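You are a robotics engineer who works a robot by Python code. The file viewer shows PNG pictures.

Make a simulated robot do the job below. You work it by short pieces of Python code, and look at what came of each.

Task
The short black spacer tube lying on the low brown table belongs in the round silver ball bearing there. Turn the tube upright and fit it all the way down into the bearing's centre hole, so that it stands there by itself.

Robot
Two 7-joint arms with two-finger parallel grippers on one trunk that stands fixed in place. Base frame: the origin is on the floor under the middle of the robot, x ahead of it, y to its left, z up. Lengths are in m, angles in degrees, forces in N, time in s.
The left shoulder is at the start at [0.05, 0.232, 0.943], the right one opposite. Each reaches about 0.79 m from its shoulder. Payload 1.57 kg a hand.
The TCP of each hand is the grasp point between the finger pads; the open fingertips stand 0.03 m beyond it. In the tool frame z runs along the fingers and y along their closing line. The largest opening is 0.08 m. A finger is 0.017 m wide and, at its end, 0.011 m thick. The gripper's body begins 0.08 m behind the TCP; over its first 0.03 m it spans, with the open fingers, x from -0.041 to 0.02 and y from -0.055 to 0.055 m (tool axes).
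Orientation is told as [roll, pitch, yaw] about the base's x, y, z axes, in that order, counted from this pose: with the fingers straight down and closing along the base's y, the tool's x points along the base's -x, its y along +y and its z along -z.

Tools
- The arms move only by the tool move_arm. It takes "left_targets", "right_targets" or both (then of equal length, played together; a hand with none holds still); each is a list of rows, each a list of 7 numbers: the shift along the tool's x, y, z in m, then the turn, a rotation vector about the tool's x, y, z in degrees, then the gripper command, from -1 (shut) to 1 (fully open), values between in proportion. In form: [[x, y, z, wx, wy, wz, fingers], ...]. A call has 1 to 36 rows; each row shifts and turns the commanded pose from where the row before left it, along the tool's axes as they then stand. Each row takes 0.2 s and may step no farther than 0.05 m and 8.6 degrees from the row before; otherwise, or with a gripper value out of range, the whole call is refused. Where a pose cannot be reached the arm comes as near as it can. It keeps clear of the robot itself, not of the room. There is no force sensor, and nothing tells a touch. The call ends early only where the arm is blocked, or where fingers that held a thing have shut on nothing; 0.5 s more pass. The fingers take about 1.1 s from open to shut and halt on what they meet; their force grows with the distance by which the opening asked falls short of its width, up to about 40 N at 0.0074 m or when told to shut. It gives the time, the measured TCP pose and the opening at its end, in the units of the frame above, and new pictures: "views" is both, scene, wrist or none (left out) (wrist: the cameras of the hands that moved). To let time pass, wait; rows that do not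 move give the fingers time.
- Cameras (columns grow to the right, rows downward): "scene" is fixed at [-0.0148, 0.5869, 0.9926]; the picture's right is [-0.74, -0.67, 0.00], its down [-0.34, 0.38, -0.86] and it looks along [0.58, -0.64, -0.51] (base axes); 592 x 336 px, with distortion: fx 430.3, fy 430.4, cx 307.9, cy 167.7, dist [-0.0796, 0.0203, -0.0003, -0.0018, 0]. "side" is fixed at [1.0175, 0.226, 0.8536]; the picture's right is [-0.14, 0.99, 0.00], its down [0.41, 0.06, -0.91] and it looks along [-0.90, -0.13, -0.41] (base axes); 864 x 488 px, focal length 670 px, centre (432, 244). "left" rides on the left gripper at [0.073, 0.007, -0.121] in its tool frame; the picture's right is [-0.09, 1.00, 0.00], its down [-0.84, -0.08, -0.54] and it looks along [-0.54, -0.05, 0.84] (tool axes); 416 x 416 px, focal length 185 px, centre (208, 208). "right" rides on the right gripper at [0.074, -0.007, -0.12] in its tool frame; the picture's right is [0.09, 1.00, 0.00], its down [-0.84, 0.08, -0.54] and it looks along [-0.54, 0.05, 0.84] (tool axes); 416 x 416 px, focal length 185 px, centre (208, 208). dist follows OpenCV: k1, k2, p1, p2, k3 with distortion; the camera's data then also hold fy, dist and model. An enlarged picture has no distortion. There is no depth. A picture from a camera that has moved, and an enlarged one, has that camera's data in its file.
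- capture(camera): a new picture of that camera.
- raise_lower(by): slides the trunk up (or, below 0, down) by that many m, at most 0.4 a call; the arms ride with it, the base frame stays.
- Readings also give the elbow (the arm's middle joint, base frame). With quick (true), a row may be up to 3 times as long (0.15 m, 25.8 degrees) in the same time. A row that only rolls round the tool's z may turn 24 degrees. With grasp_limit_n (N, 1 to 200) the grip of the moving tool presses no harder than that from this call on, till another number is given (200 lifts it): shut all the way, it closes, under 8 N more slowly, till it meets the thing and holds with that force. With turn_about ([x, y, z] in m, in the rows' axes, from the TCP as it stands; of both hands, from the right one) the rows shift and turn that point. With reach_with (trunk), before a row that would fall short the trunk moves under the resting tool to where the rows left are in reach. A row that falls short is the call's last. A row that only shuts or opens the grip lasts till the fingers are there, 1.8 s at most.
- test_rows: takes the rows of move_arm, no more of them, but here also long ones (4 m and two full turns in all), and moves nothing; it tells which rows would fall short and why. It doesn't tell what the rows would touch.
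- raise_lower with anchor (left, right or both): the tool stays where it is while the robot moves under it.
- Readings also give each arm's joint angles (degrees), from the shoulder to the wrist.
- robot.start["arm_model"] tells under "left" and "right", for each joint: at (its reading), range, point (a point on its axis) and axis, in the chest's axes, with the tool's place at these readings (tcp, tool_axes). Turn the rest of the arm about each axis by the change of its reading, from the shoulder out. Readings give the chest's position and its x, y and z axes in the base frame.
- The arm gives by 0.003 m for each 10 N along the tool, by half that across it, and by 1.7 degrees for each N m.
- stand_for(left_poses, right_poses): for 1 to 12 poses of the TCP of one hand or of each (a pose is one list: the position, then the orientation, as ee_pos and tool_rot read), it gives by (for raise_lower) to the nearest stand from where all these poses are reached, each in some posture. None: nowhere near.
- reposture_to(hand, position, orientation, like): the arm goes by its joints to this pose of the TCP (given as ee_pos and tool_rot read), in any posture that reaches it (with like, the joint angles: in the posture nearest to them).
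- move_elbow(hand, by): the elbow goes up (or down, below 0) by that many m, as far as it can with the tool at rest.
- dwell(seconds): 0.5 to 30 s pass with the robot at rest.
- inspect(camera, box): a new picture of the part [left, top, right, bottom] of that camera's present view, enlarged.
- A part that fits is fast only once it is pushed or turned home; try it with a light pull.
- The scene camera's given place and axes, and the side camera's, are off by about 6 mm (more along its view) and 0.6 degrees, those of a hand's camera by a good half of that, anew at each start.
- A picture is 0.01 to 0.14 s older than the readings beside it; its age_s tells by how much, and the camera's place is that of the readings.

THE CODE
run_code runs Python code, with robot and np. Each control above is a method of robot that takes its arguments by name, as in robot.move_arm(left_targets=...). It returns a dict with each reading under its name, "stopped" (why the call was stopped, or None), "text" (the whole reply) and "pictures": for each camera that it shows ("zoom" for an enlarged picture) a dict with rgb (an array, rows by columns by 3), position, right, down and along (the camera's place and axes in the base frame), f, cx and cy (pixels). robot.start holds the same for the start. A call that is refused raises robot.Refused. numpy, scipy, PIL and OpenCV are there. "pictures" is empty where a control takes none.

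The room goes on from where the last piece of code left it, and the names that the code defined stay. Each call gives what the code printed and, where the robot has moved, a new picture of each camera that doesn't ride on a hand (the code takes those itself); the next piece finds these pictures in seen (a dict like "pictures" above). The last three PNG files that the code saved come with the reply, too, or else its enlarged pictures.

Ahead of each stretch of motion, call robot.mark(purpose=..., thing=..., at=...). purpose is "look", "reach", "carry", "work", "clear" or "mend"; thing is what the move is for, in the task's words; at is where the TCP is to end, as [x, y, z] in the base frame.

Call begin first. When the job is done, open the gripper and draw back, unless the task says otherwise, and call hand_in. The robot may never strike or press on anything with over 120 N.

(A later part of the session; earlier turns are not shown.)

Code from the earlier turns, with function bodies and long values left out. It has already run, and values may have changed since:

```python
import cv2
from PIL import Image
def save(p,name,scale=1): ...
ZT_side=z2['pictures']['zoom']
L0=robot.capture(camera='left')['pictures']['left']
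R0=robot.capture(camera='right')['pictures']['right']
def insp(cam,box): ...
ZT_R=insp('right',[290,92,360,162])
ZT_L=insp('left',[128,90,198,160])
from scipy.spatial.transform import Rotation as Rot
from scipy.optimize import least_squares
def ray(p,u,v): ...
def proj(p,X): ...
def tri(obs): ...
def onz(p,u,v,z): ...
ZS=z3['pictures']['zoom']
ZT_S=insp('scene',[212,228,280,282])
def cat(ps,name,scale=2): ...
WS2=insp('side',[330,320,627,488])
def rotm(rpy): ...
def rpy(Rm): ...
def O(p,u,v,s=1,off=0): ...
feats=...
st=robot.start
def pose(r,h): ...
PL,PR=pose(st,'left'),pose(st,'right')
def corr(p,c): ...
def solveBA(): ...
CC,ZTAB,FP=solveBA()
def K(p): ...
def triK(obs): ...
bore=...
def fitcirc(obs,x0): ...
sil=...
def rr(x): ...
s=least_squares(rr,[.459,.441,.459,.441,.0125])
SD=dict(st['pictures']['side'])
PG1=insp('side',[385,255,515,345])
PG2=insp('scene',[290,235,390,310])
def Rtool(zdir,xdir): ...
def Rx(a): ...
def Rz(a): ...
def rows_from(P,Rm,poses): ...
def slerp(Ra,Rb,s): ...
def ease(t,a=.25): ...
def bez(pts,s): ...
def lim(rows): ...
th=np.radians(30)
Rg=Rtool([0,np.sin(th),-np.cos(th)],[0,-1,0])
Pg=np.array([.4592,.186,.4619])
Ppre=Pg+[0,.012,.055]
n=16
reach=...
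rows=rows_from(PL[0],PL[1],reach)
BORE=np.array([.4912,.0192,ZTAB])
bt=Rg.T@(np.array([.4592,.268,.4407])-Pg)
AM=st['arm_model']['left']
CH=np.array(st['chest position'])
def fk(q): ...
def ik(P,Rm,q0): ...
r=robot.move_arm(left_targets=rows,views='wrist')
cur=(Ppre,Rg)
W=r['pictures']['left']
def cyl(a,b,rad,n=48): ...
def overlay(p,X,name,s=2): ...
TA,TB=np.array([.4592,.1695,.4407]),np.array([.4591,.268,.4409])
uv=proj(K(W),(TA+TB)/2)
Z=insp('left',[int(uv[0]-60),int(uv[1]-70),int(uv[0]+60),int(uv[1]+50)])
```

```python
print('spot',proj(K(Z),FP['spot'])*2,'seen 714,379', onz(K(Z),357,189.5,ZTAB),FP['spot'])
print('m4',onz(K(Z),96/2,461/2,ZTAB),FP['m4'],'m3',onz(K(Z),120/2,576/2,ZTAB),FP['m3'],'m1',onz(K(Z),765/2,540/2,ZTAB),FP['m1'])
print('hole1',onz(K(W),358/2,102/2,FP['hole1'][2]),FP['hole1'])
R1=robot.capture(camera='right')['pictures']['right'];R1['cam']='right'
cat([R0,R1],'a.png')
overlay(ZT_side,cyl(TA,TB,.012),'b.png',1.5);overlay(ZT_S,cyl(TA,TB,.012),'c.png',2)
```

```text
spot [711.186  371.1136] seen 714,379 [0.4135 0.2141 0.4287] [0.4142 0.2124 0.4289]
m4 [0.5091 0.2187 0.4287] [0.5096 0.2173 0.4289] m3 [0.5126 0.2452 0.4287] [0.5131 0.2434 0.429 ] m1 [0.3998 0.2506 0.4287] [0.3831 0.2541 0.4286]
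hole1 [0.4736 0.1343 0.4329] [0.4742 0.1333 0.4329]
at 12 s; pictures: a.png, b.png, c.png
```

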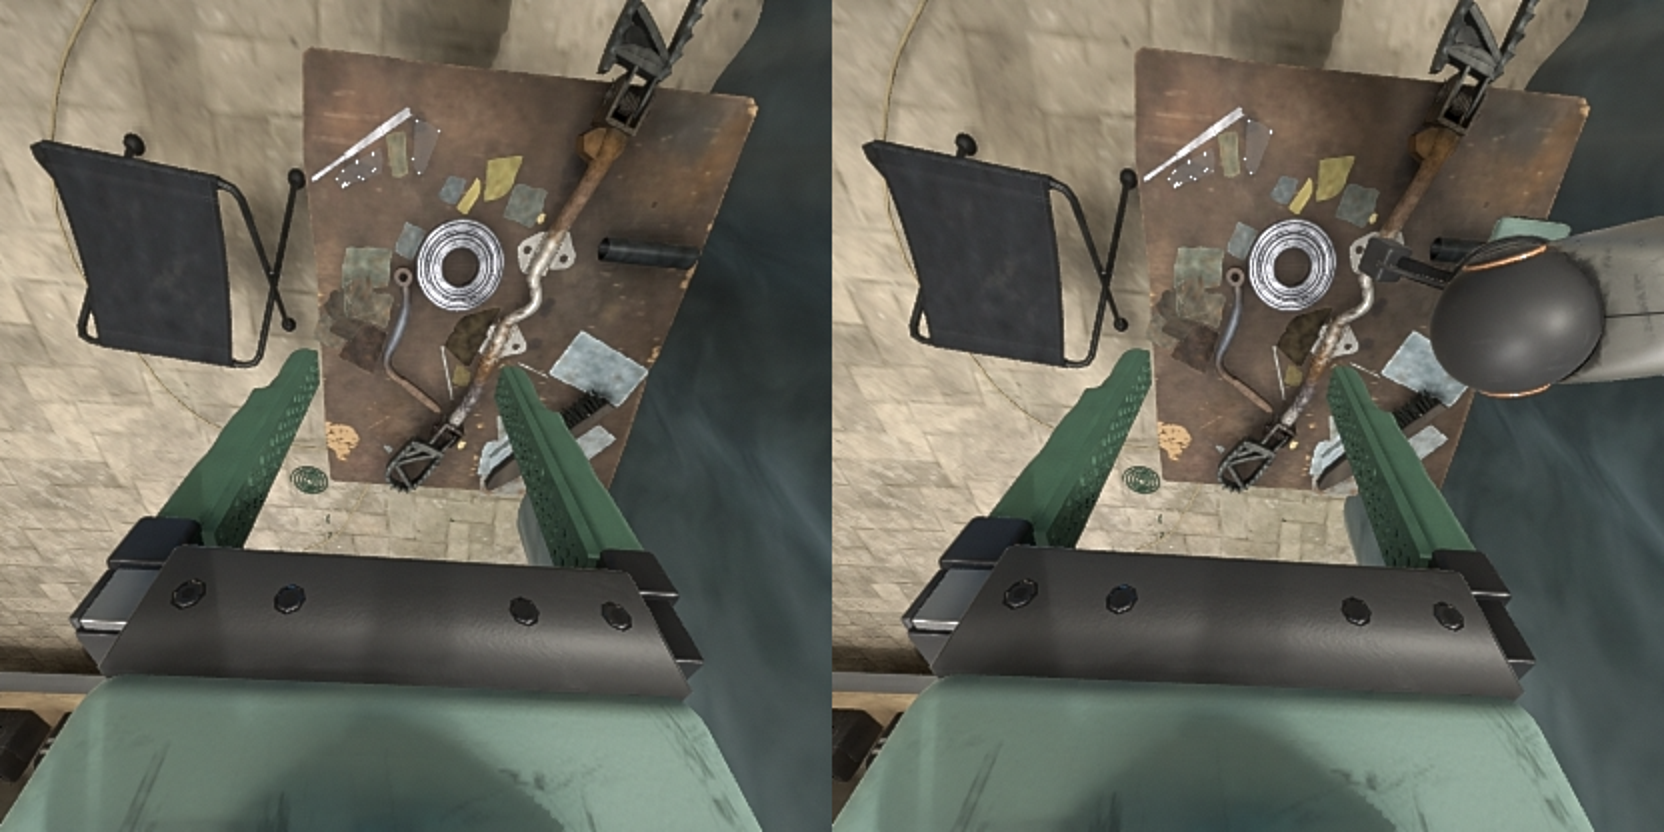

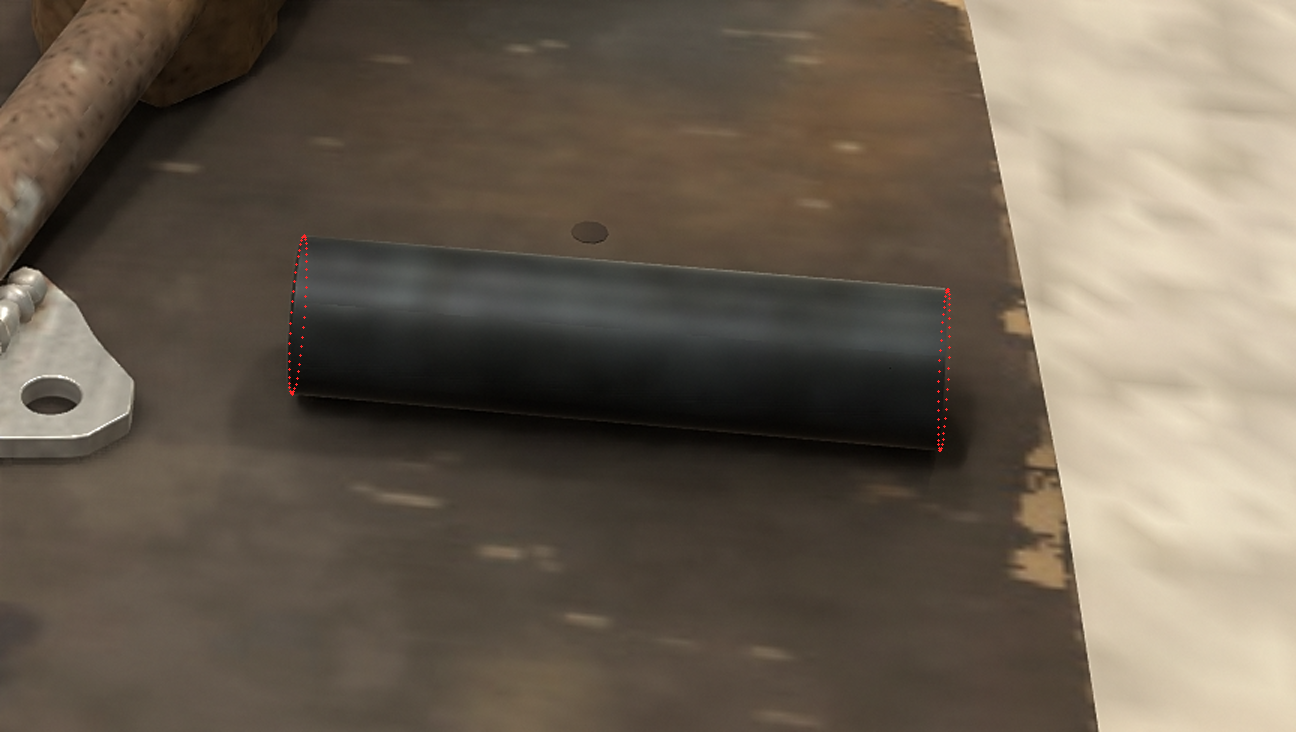

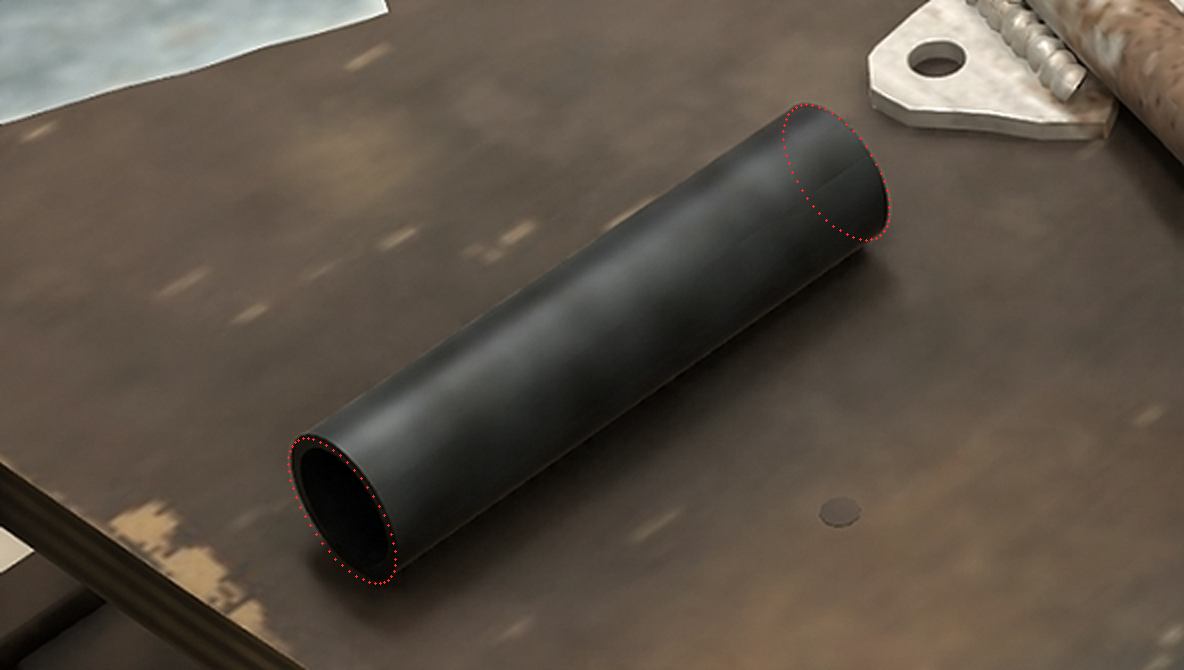

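```python
Pg=np.array([.459,.186,.4622])
n=5
ps=[(Ppre+(Pg-Ppre)*ease(i/n,.4),Rg,.25) for i in range(1,n+1)]+[(Pg,Rg,-1)]
robot.mark(purpose='reach',thing='black spacer tube',at=[float(v) for v in Pg])
r=robot.move_arm(left_targets=rows_from(*cur,ps),views='wrist');print(r['text'])
cur=(Pg,Rg);G=pose(r,'left')
W=r['pictures']['left'];W['cam']='left'
TA,TB=np.array([.459,.1698,.4408]),np.array([.459,.2674,.4409])
ZG=insp('left',[150,110,270,270]);ZG['cam']='left'
overlay(ZG,cyl(TA,TB,.012),'a.png')
SG=insp('side',[380,290,600,430]);SG['cam']='side'
overlay(SG,cyl(TA,TB,.012),'b.png',1.5)
```

```text
time: 13.7
left_ee_pos: [0.4595, 0.1874, 0.461]
left_tool_rot: [0.4, -30.2, 89.9]
left_width: 0.0229
left_joint angles: [62.7, 9.5, -109.2, 56.0, -118.7, 82.2, -29.2]
left_elbow: [0.309, 0.2599, 0.8023]
right_ee_pos: [0.4892, -0.0335, 0.7489]
right_tool_rot: [0.1, 0.0, -0.1]
right_width: 0.0803
right_joint angles: [94.7, 12.7, -94.0, 75.8, -84.8, 88.3, -117.1]
right_elbow: [0.3425, -0.2783, 0.9653]
left joints allow a turn about the tool's z of: [140.0, -220.0]
trunk travel left (down, up): [-0.111, 0.331]
chest position: [-0.0003, 0.0006, 0.9431]
chest axes: [[1.0, 0.0, 0.0], [0.0, 1.0, 0.0], [0.0, 0.0, 1.0]]
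at 14 s; pictures: scene, side, a.png, b.png
```

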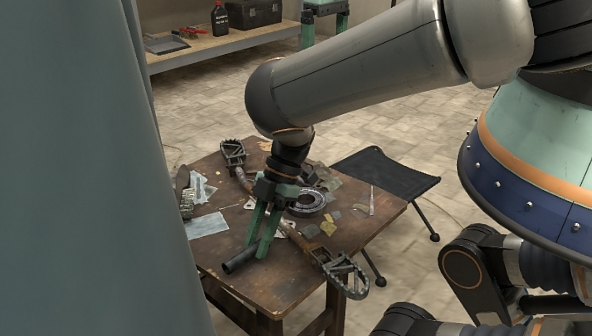

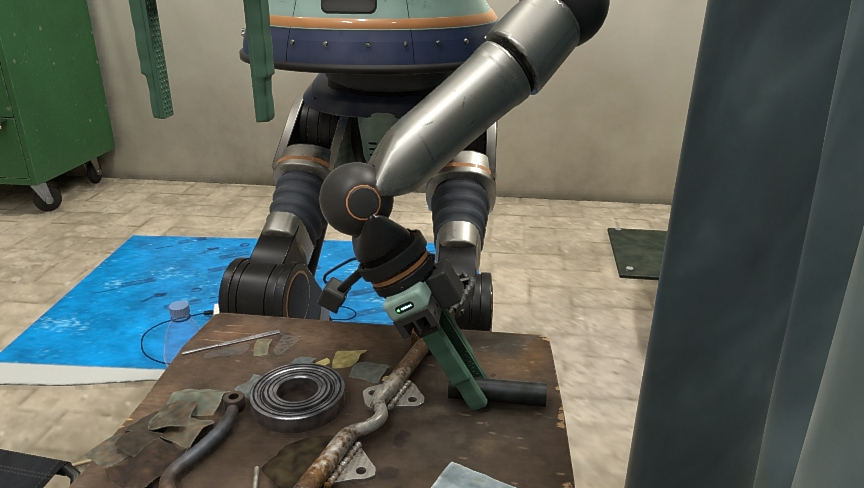

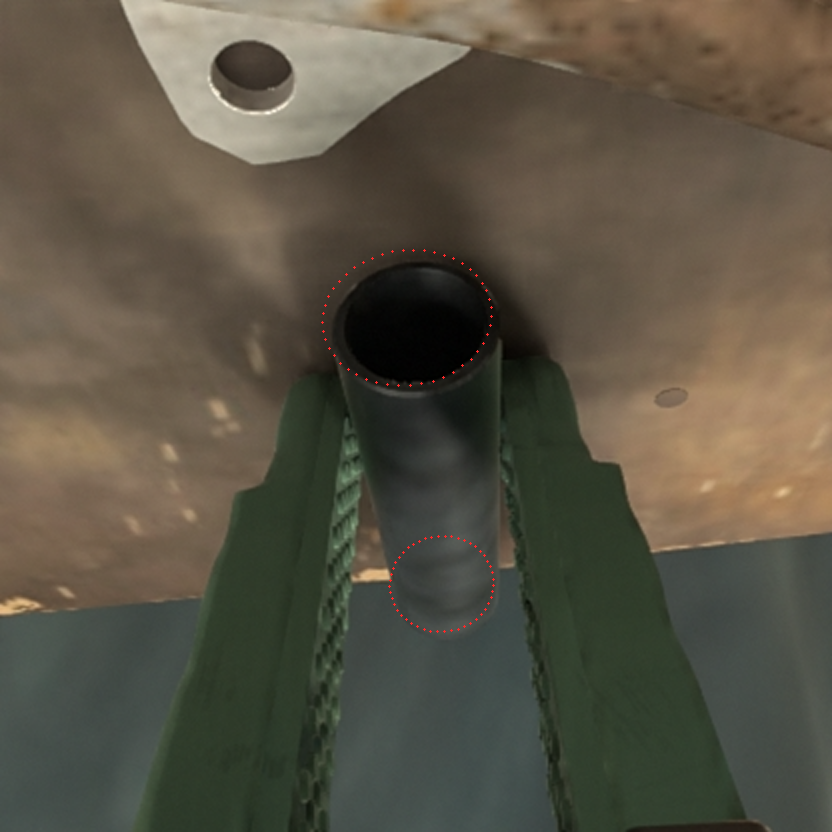

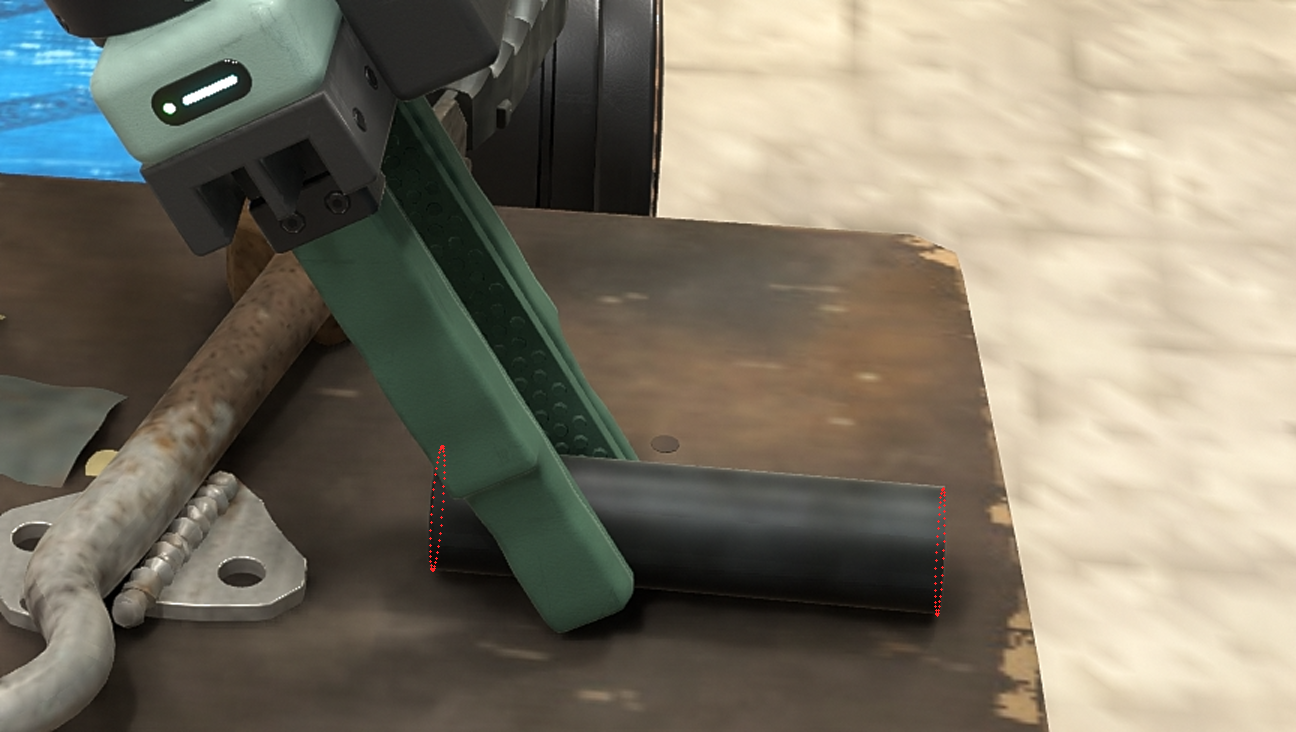

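```python
bt=G[1].T@(TB-G[0]);tp=G[1].T@(TA-G[0]);bt[1]=0;tp[1]=0
print(bt,tp)
Rp=Rx(-90)@Rg
ax=Rp@(tp-bt);ax/=np.linalg.norm(ax)
Rp=Rot.from_rotvec(np.cross(ax,[0,0,1])).as_matrix()@Rp
Pp=BORE-Rp@bt;Pab=Pp+[0,0,.03]
print(Pp,rpy(Rp))
m=18
carry=[]
for i in range(1,m+1):
    s=ease(i/m,.2)
    carry.append((bez([Pg,Pg+[0,.0,.10],Pab+[0,.01,.055],Pab],s),slerp(Rg,Rp,ease((i-2)/(m-3),.22)),-1))
rows=rows_from(*cur,carry);print(lim(rows))
q=np.array(r['left_joint angles'])
for P,Rm,g in carry:
    c=cyl(P+Rm@tp,P+Rm@bt,.012);q=ik(P,Rm,q)
    print(P.round(3),'low',c[c[:,2].argmin()].round(3),'cam',(P+Rm@[.073,.007,-.121]).round(3),'elb',fk(q)[2][3].round(3))
print(robot.test_rows(left_targets=rows)['text'])
```

```text
[-0.059   0.      0.0576] [0.0254 0.     0.0086]
[0.4912 0.0394 0.5087] [-0.     59.8587 90.    ]
(np.float64(0.017769165497618162), np.float64(7.6802314088275505))
[0.459 0.186 0.465] low [0.459 0.266 0.433] cam [0.452 0.062 0.533] elb [0.309 0.265 0.806]
[0.459 0.185 0.473] low [0.459 0.265 0.441] cam [0.452 0.062 0.542] elb [0.311 0.269 0.81 ]
[0.46  0.183 0.487] low [0.46  0.262 0.453] cam [0.453 0.061 0.557] elb [0.314 0.278 0.818]
[0.461 0.177 0.503] low [0.461 0.254 0.464] cam [0.454 0.06  0.581] elb [0.316 0.292 0.829]
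[0.463 0.169 0.519] low [0.463 0.241 0.472] cam [0.456 0.059 0.608] elb [0.315 0.31  0.838]
[0.466 0.158 0.532] low [0.466 0.224 0.476] cam [0.459 0.061 0.635] elb [0.311 0.329 0.844]
[0.469 0.145 0.543] low [0.469 0.203 0.479] cam [0.462 0.063 0.658] elb [0.306 0.344 0.846]
[0.472 0.131 0.552] low [0.472 0.18  0.481] cam [0.465 0.065 0.677] elb [0.3   0.356 0.844]
[0.475 0.116 0.559] low [0.475 0.155 0.482] cam [0.468 0.068 0.691] elb [0.294 0.364 0.84 ]
[0.478 0.102 0.563] low [0.478 0.13  0.482] cam [0.471 0.072 0.701] elb [0.287 0.37  0.833]
[0.482 0.087 0.565] low [0.482 0.105 0.481] cam [0.475 0.076 0.706] elb [0.281 0.372 0.822]
[0.485 0.074 0.565] low [0.485 0.08  0.479] cam [0.478 0.081 0.706] elb [0.274 0.371 0.809]
[0.487 0.062 0.563] low [0.487 0.056 0.477] cam [0.48  0.088 0.702] elb [0.266 0.367 0.793]
[0.489 0.052 0.558] low [0.489 0.035 0.473] cam [0.482 0.096 0.692] elb [0.258 0.358 0.775]
[0.491 0.045 0.551] low [0.491 0.019 0.469] cam [0.484 0.102 0.68 ] elb [0.252 0.347 0.76 ]
[0.491 0.041 0.545] low [0.491 0.011 0.464] cam [0.484 0.107 0.67 ] elb [0.249 0.337 0.751]
[0.491 0.04  0.54 ] low [0.491 0.032 0.46 ] cam [0.484 0.108 0.664] elb [0.249 0.332 0.748]
[0.491 0.039 0.539] low [0.491 0.031 0.459] cam [0.484 0.107 0.663] elb [0.249 0.331 0.748]
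every row is in reach
at 14 s; pictures: scene, side
```

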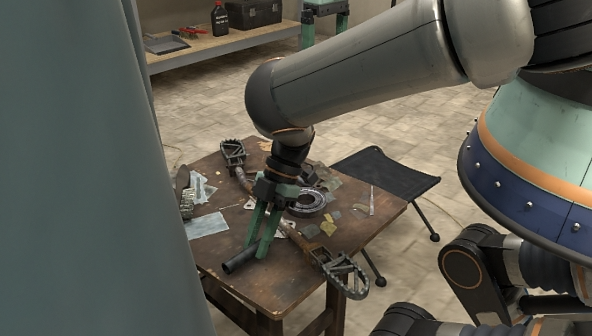

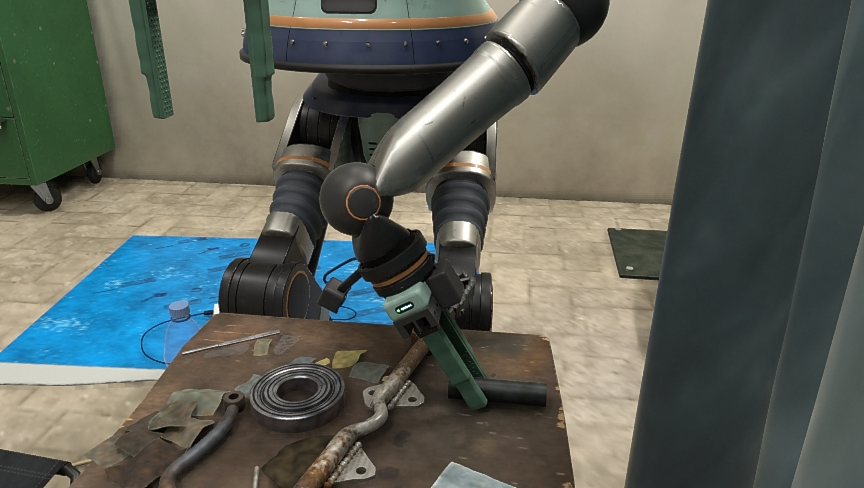

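```python
carry=[]
for i in range(1,m+1):
    s=ease(i/m,.2)
    carry.append((bez([Pg,Pg+[0,.005,.10],Pab+[0,.022,.058],Pab],s),slerp(Rg,Rp,ease((i-2)/(m-3),.22)),-1))
rows=rows_from(*cur,carry)
robot.mark(purpose='carry',thing='black spacer tube',at=[float(v) for v in Pp])
r=robot.move_arm(left_targets=rows,views='wrist');print(r['text'])
cur=(Pab,Rp);A=pose(r,'left')
def model(A):
    return np.concatenate([cyl(A[0]+A[1]@tp,A[0]+A[1]@bt,.012),cyl(BORE,BORE+[0,0,.017],.0204)])
ZA=insp('left',[150,110,270,270]);ZA['cam']='left'
cat([ZG,ZA],'a.png')
SA=insp('side',[200,275,420,435]);SA['cam']='side'
overlay(SA,model(A),'b.png',1.8)
CA=insp('scene',[260,140,360,220]);CA['cam']='scene'
overlay(CA,model(A),'c.png',2.2)
```

```text
time: 16.4
left_ee_pos: [0.4807, 0.0867, 0.5666]
left_tool_rot: [0.2, 29.2, 89.8]
left_width: 0.0005
left_joint angles: [60.9, 32.7, -81.9, 77.5, -88.2, 57.9, -54.0]
left_elbow: [0.2767, 0.3757, 0.8221]
right_ee_pos: [0.4892, -0.0335, 0.749]
right_tool_rot: [0.1, 0.0, -0.1]
right_width: 0.0803
right_joint angles: [94.7, 12.7, -94.0, 75.8, -84.8, 88.3, -117.1]
right_elbow: [0.3425, -0.2783, 0.9653]
left joints allow a turn about the tool's z of: [110.0, -220.0]
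trunk travel left (down, up): [-0.112, 0.33]
chest position: [-0.0003, 0.0005, 0.9431]
chest axes: [[1.0, 0.0, 0.0], [0.0, 1.0, 0.0001], [0.0, -0.0001, 1.0]]
stopped in row 12 (left hand): the held thing left the tool; the commanded pose is now the measured one
at 17 s; pictures: scene, side, a.png, b.png, c.png
```

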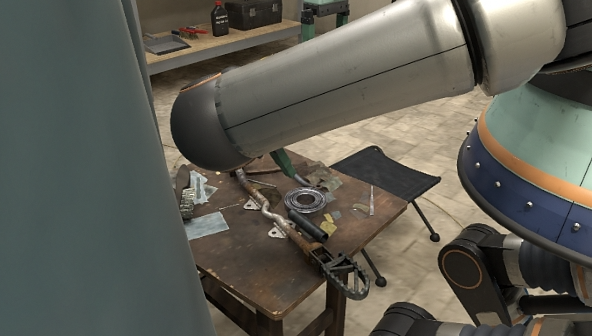

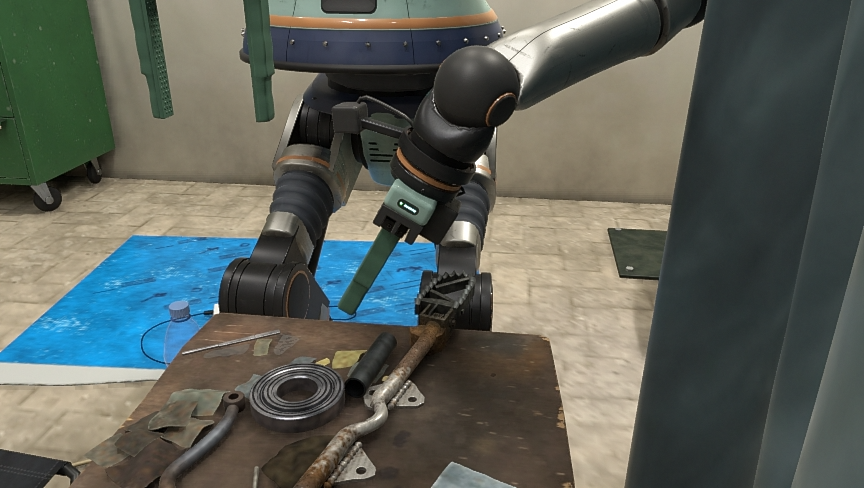

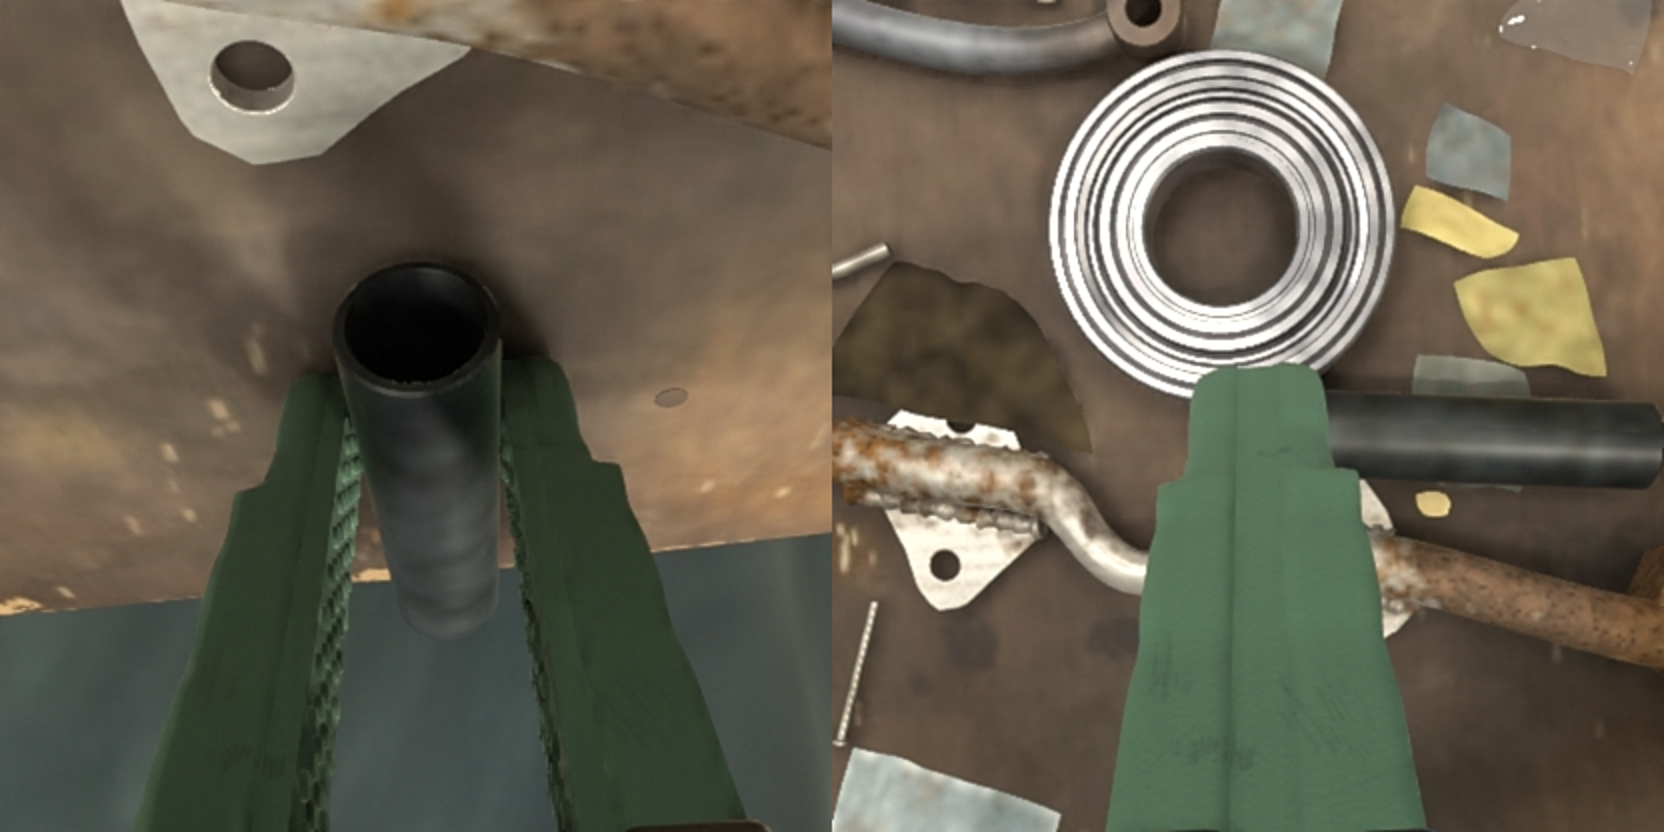

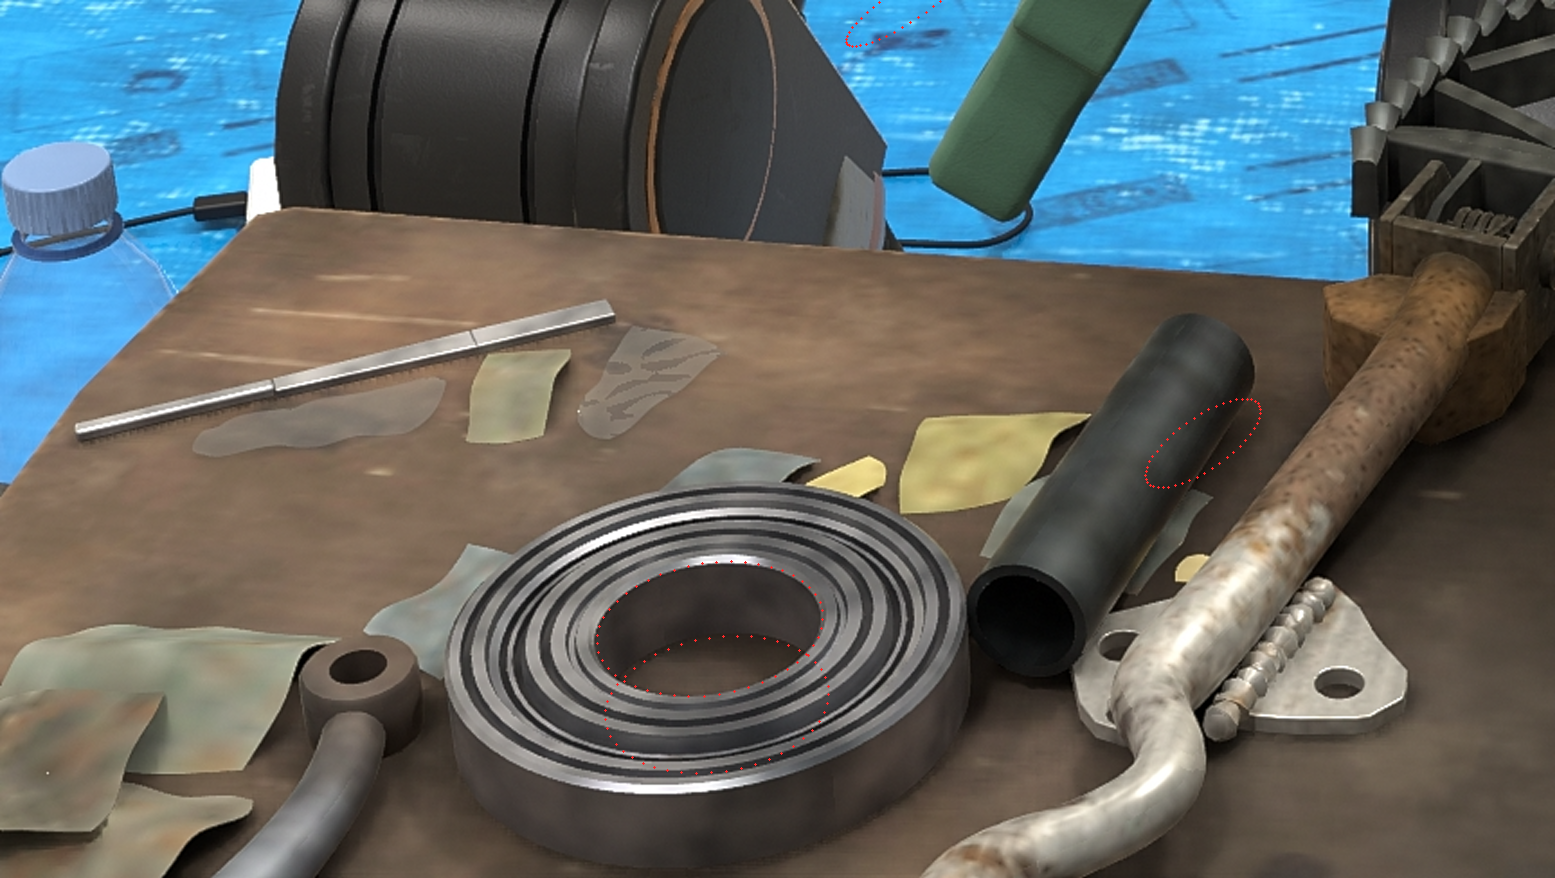

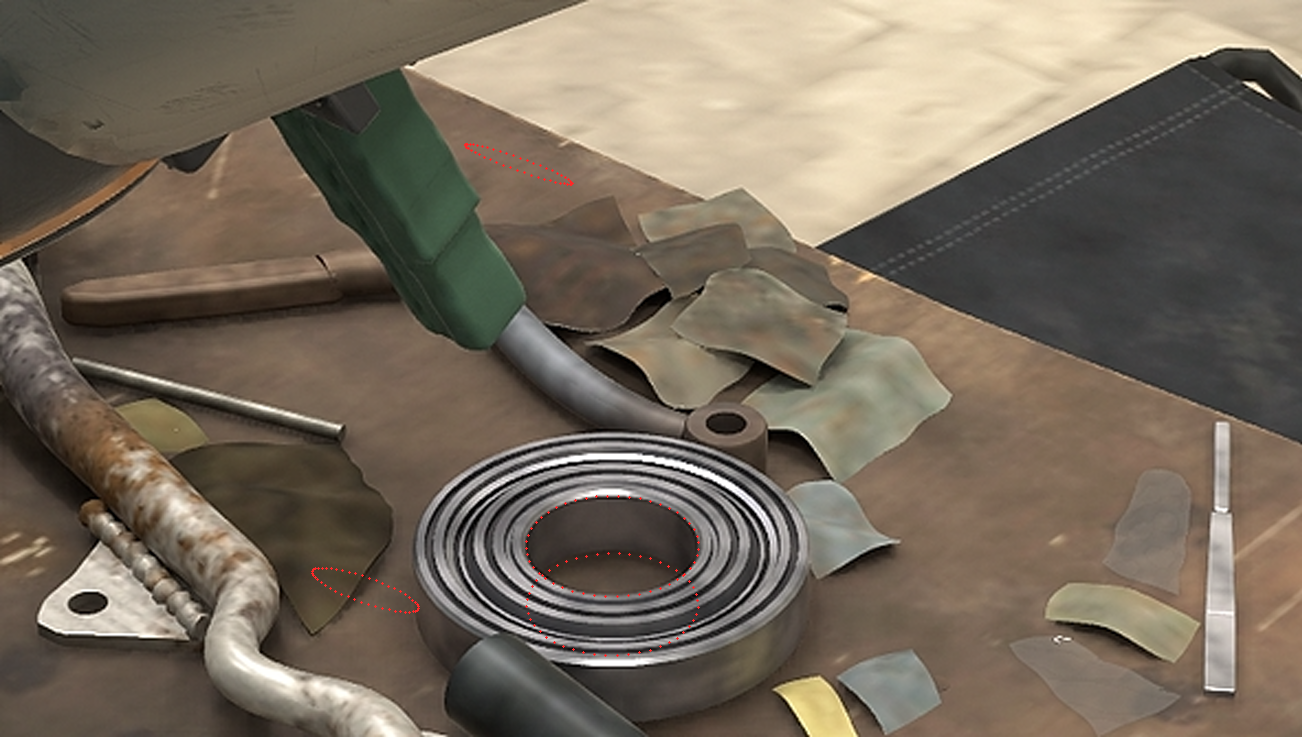

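```python
def ins(cam,box):
    p=insp(cam,box);p['cam']=cam;return p
N1=ins('side',[310,320,452,400]);N2=ins('right',[235,65,305,135]);N3=ins('left',[205,140,315,250]);N4=ins('scene',[268,198,352,246])
save(N1,'a.png',1.5);cat([N2,N3],'b.png');save(N4,'c.png',2)
```

```text
at 17 s; pictures: a.png, b.png, c.png
```

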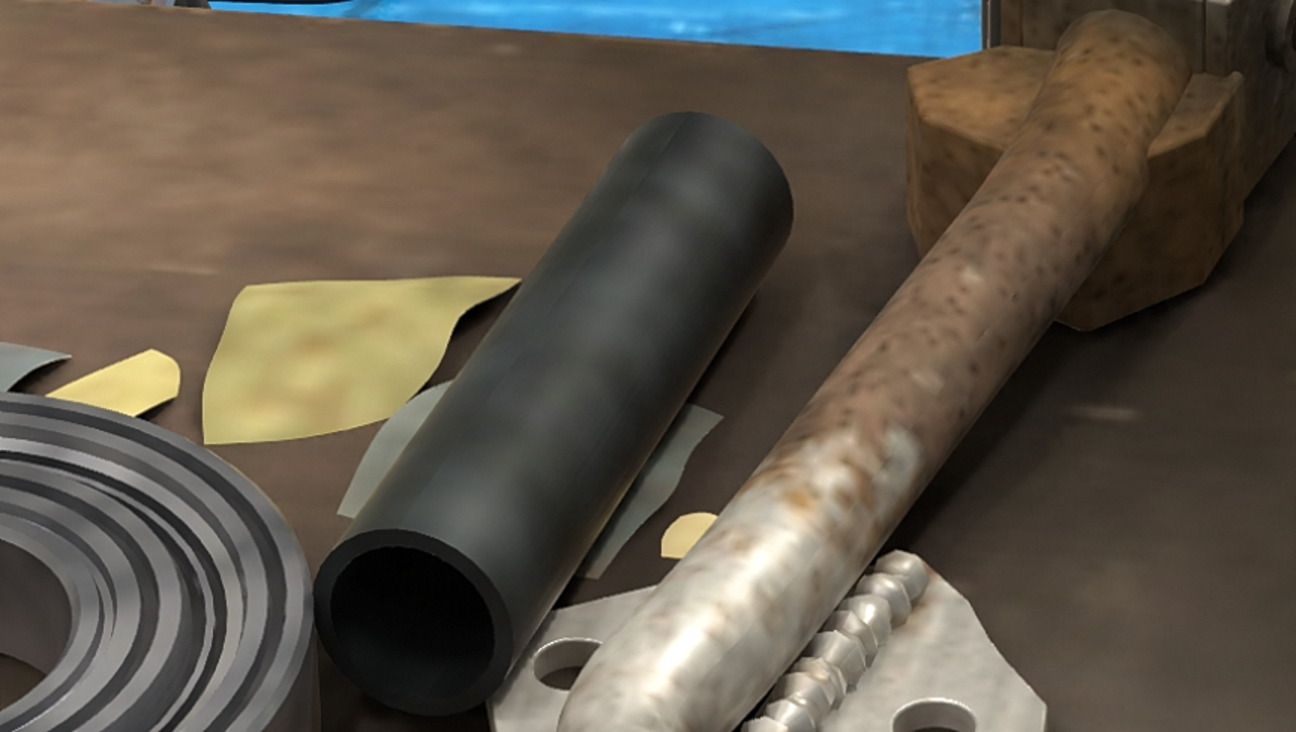

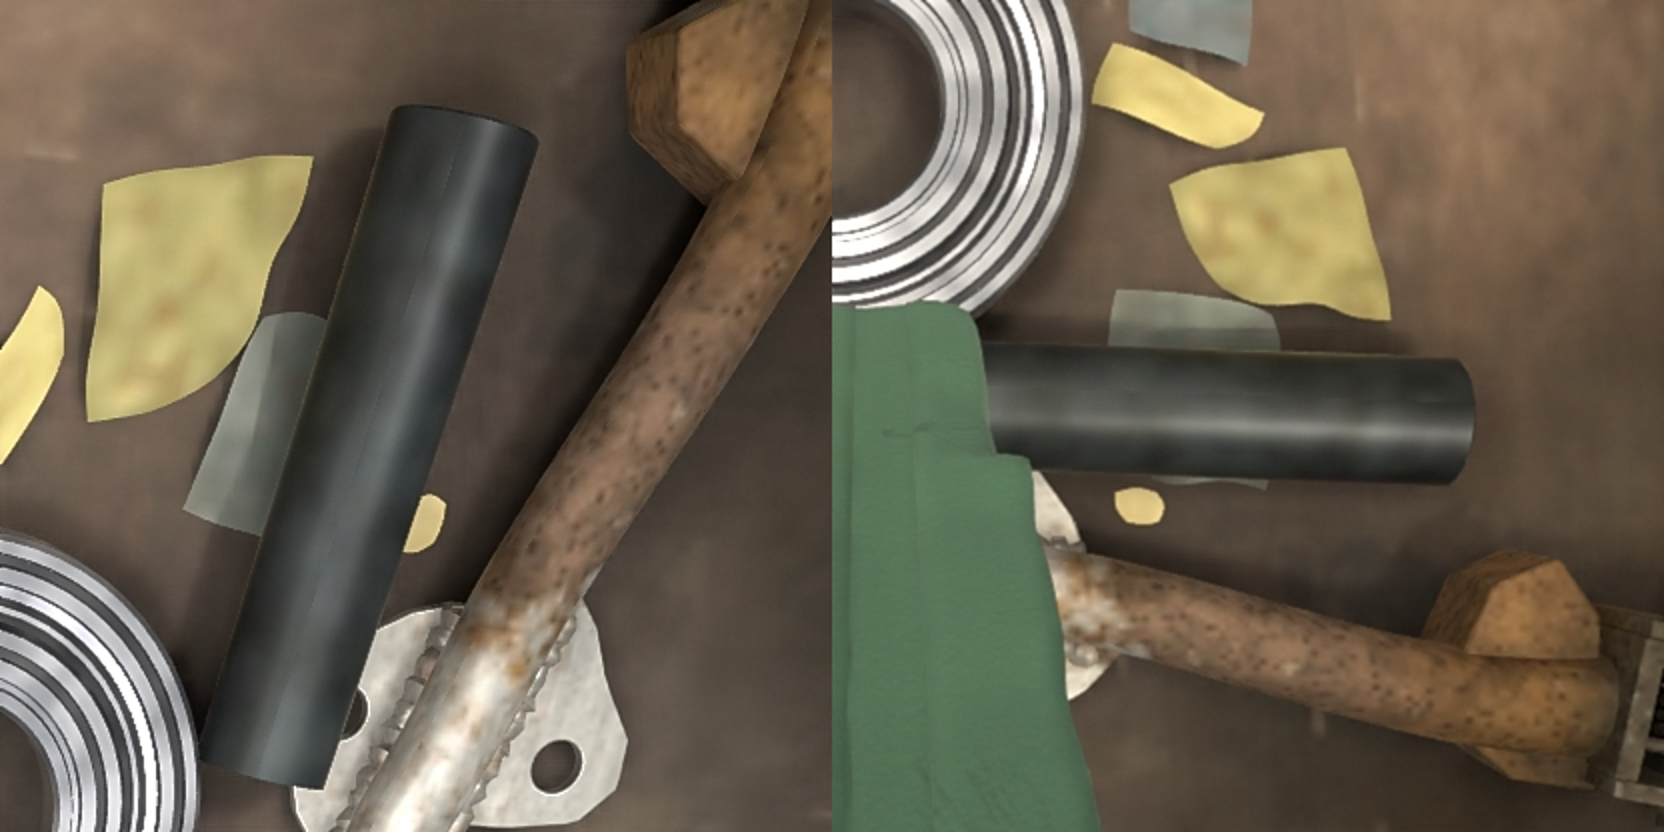

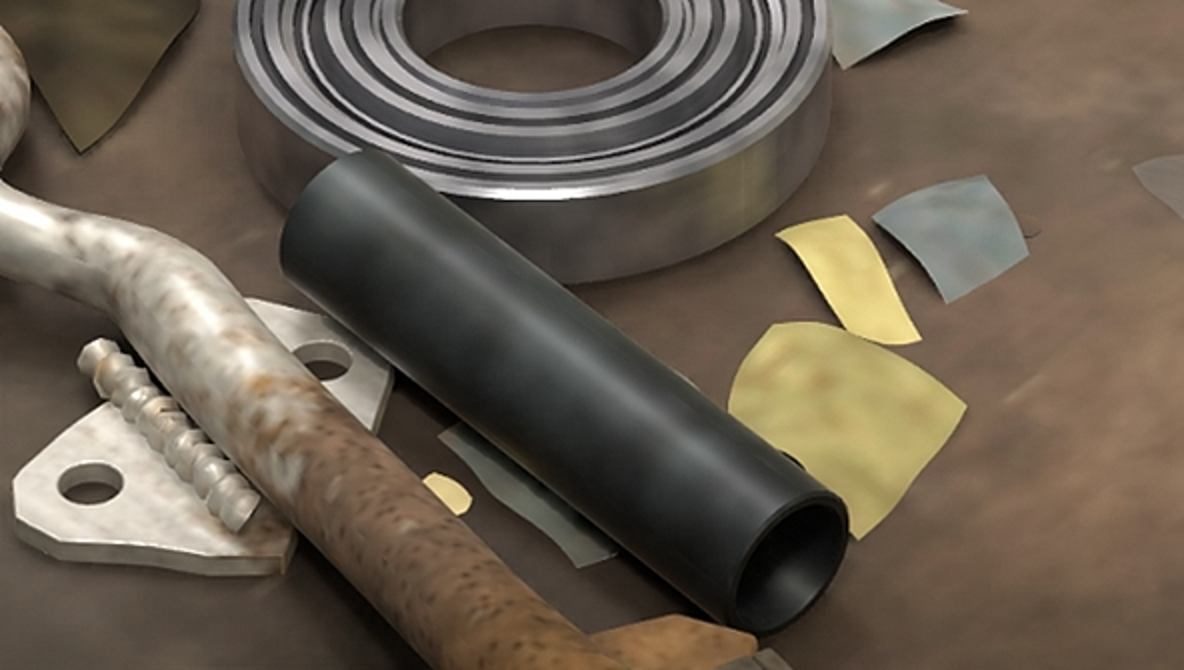

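```python
print('far end',triK([O(N1,413,623,1.5),O(N2,261,775,2)]))
print('near end',triK([O(N4,787,562,2),O(N2,465,126,2),O(N3,1450,422,2,832),O(N1,705,199,1.5)]))
sil=[O(N2,391,112,2),O(N2,538,143,2),O(N2,200,759,2),O(N2,322,789,2),O(N3,990,341,2,832),O(N3,1452,359,2,832),O(N3,1035,470,2,832),O(N3,1447,485,2,832),O(N4,380,152,2),O(N4,835,492,2),O(N4,288,276,2),O(N4,725,620,2),O(N1,625,140,1.5),O(N1,782,250,1.5),O(N1,330,555,1.5),O(N1,500,680,1.5)]
def fitaxis(sil,xa,xb,x0):
    def rr(x):
        a=np.array([xa,x[0],x[1]]);b=np.array([xb,x[2],x[3]]);t=(b-a)/np.linalg.norm(b-a);r=[]
        for p,u,v in sil:
            o,d=ray(K(p),u,v);n=np.cross(d,t);n/=np.linalg.norm(n);r.append((abs(n@(o-a))-x[4])*1000)
        return r
    s=least_squares(rr,x0);print(s.x,s.fun.round(2));return s.x
fitaxis(sil,.38,.478,[.088,.441,.078,.441,.012])
bar=[O(N2,480,580,2),O(N2,690,235,2),O(N2,598,572,2),O(N2,810,238,2),O(N3,1100,556,2,832),O(N3,1420,636,2,832),O(N3,1130,655,2,832),O(N3,1460,743,2,832),O(N1,730,500,1.5),O(N1,920,260,1.5),O(N1,880,545,1.5),O(N1,1050,325,1.5)]
fitaxis(bar,.38,.45,[.138,.45,.118,.445,.009])
print(onz(K(N3),(1391-832)/2,320/2,FP['y1'][2]),FP['y1'],onz(K(N3),(1115-832)/2,290/2,FP['p2'][2]),FP['p2'])
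print('hole1',onz(K(N2),556/2,767/2,FP['hole1'][2]),FP['hole1'])
print('bore',onz(K(ZA),(1221-832)/2,228/2,.4456))
```

```text
far end (array([0.4788, 0.0757, 0.444 ]), [0.2, 0.2])
near end (array([0.3814, 0.088 , 0.4404]), [1.3, 1.6, 1.3, 1.3])
[0.0879 0.4395 0.0762 0.445  0.0117] [ 1.25 -0.96  0.2  -1.07 -0.98 -1.    1.26  1.14 -0.06  1.07 -0.45 -1.11 -0.34  1.04  0.11 -0.12]
[0.1388 0.449  0.1153 0.442  0.0084] [ 0.91  0.87 -1.   -1.09 -1.38 -1.03  1.26  1.39  0.08  0.78 -0.28 -0.52]
[0.3863 0.0684 0.4288] [0.3865 0.066  0.4288] [0.4391 0.0581 0.4292] [0.4397 0.0583 0.4292]
hole1 [0.474  0.1332 0.4329] [0.4742 0.1333 0.4329]
bore [0.4911 0.0213 0.4456]
at 17 s; pictures: none, as the robot has not moved
```

```python
feats['spot']+=[O(Z,714,379,2),O(ZG,671,397,2)]
feats['m4']+=[O(Z,96,461,2),O(ZG,169,452,2)]
feats['m3']+=[O(Z,120,576,2),O(ZG,190,515,2)]
feats['hole1']+=[O(ZG,252,76,2),O(N2,556,767,2)]
feats['y1']+=[O(N3,1391,320,2,832),O(N2,313,156,2)]
feats['p2']+=[O(N3,1115,290,2,832)]
feats['hole2']+=[O(ZA,945,565,2,832)]
feats['nail']+=[O(ZA,874,603,2,832)]
feats['paper']+=[O(ZA,1061,815,2,832)]
CC0,ZTAB0,FP0=CC,ZTAB,FP
CC,ZTAB,FP=solveBA()
print('bore',fitcirc(bore,[.49,.016,.447,.02])[0],onz(K(ZA),(1221-832)/2,228/2,ZTAB+.017))
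fitaxis(sil,.38,.478,[.088,.441,.078,.441,.012]);fitaxis(bar,.38,.45,[.138,.45,.118,.445,.009])
print('far end',triK([O(N1,413,623,1.5),O(N2,261,775,2)]))
print('near end',triK([O(N4,787,562,2),O(N2,465,126,2),O(N3,1450,422,2,832),O(N1,705,199,1.5)]))
```

```text
spot [0.4136 0.2128 0.4297] [-0.2  0. ] [-0.1 -0.1] [0.1 0.4] [-0.1  0.2] [1.1 0.5] [-0.9 -0.7]
ring [ 0.5074 -0.041   0.4428] [ 0.1 -0.3] [-0.1  0.9] [ 0.1 -0.6] [0.6 0.4]
p1 [ 0.453  -0.0427  0.4316] [ 0.2 -0.1] [-0.5 -0.4] [0.1 0.4] [0.5 0.7]
p2 [0.4392 0.0588 0.4297] [-0.2  0.1] [-1.5  0.3] [-0.7 -0.3] [-0.1  2.9]
hole1 [0.4734 0.1341 0.4335] [ 0.5 -0.8] [0.2 0.2] [-0.4 -0.5] [0.6 0.1]
hole2 [0.5795 0.1062 0.4328] [ 0.4 -0.1] [0.4 0.4] [0.2 0.1] [0.2 0.3] [-0.1 -1.2]
paper [0.5531 0.1836 0.4295] [-0.2 -0.2] [-0.3  0.1] [0.4 0.4] [ 0.4 -0.3] [-0.1 -1. ]
nail [0.6023 0.1159 0.4311] [-0.6 -0.2] [0.2 0.3] [ 0.5 -0.3] [ 0.2 -1.4]
file1 [ 0.3599 -0.0481  0.4311] [-0.1 -0.2] [-0.3  0.1] [0.3 0.4] [-0.6  0. ]
file2 [ 0.425  -0.1382  0.4312] [ 0.1 -0.4] [-0.4  0.4] [0.1 0.4] [-0.5  0.2]
g1 [ 0.3819 -0.0667  0.4293] [ 0.1 -0.3] [-0.1  0.4] [0.2 0.2] [ 0.2 -0.1]
g2 [ 0.3777 -0.0499  0.4292] [ 0.2 -0.3] [-0.3  0. ] [-0.5  0.2] [-0.9  0.3]
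y1 [0.3862 0.0668 0.4295] [0.5 0.1] [0.6 0.5] [-0.1 -0.1] [ 0.5 -2.8] [0.7 0.3]
c1 [ 0.3276 -0.135   0.429 ] [-0.4  0.1] [ 1.5 -0.3] [ 0.1 -2. ]
c2 [0.3233 0.2643 0.43  ] [-0.7 -0.1] [-0.  -0.3] [0.8 0.2]
c3 [0.3301 0.2744 0.4298] [-0.2  0.5] [ 0.2 -0.7] [-0.3  0.4]
m1 [0.3825 0.2544 0.4296] [ 0.1 -0.1] [0.6 0.1] [-0.7 -0. ]
m2 [ 0.4274 -0.072   0.429 ] [0.9 0.1] [-0.2 -0.1] [-0.7 -0.6] [-0.1 -0.7]
m3 [0.5122 0.2439 0.4297] [-0.5 -0.4] [0.2 0.2] [ 0.9 -0.7] [0.6 0.1] [-0.   0.7] [-0.6 -1.3]
m4 [0.5087 0.2178 0.4296] [-0.2 -0.3] [-0.1  0.5] [ 0.4 -0.6] [0.2 0.3] [0.  0.8] [-0.3 -1.3]
side [-0.65 -0.01]; side [-0.16 -0.2 ]; side [-0.11  0.31]; side [ 0.45 -0.1 ]; side [-0.06  0.29]; side [-0.03  0.33]; scene [-0.02  0.08]; scene [-0.21 -0.4 ]; scene [ 0.56 -0.03]; scene [0.14 0.08]; scene [-0.09  0.29]; left [0.15 0.11]; left [0.13 0.21]; left [-0.07  0.19]; left [-0.19 -0.  ]; right [-0.06  0.07]; right [-0.24  0.07]; right [-0.01  0.09]; right [ 0.01 -0.14]; 
[[ 0.0017  0.0035 -0.0069  0.006   0.0065 -0.004 ]
 [ 0.0039  0.0031  0.0019 -0.0178  0.0055  0.0023]
 [-0.0031 -0.0006 -0.0001  0.0062 -0.005  -0.0053]
 [ 0.0016 -0.0006 -0.0013  0.0022  0.0085  0.0002]] [0.0081 0.0007 0.0303 0.4296] [0.0001 0.0001 0.0005 0.0004 0.0002 0.0003 0.0004 0.0003 0.0003 0.0006]
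bore [0.4908 0.02   0.4459 0.0203] [0.4909 0.021  0.4466]
[0.0879 0.4396 0.0765 0.4451 0.0117] [ 0.68 -0.39 -0.22 -0.66 -0.23 -0.36  0.51  0.51 -0.11  0.86 -0.39 -0.9  -0.41  1.13 -0.08  0.07]
[0.1386 0.4498 0.1154 0.4422 0.0084] [ 0.47  0.44 -0.56 -0.69 -0.75 -0.55  0.64  0.89  0.01  0.51 -0.18 -0.24]
far end (array([0.4783, 0.0764, 0.4443]), [0.2, 0.2])
near end (array([0.3812, 0.0882, 0.4409]), [1.2, 1.3, 0.6, 1.4])
at 17 s; pictures: none, as the robot has not moved
```

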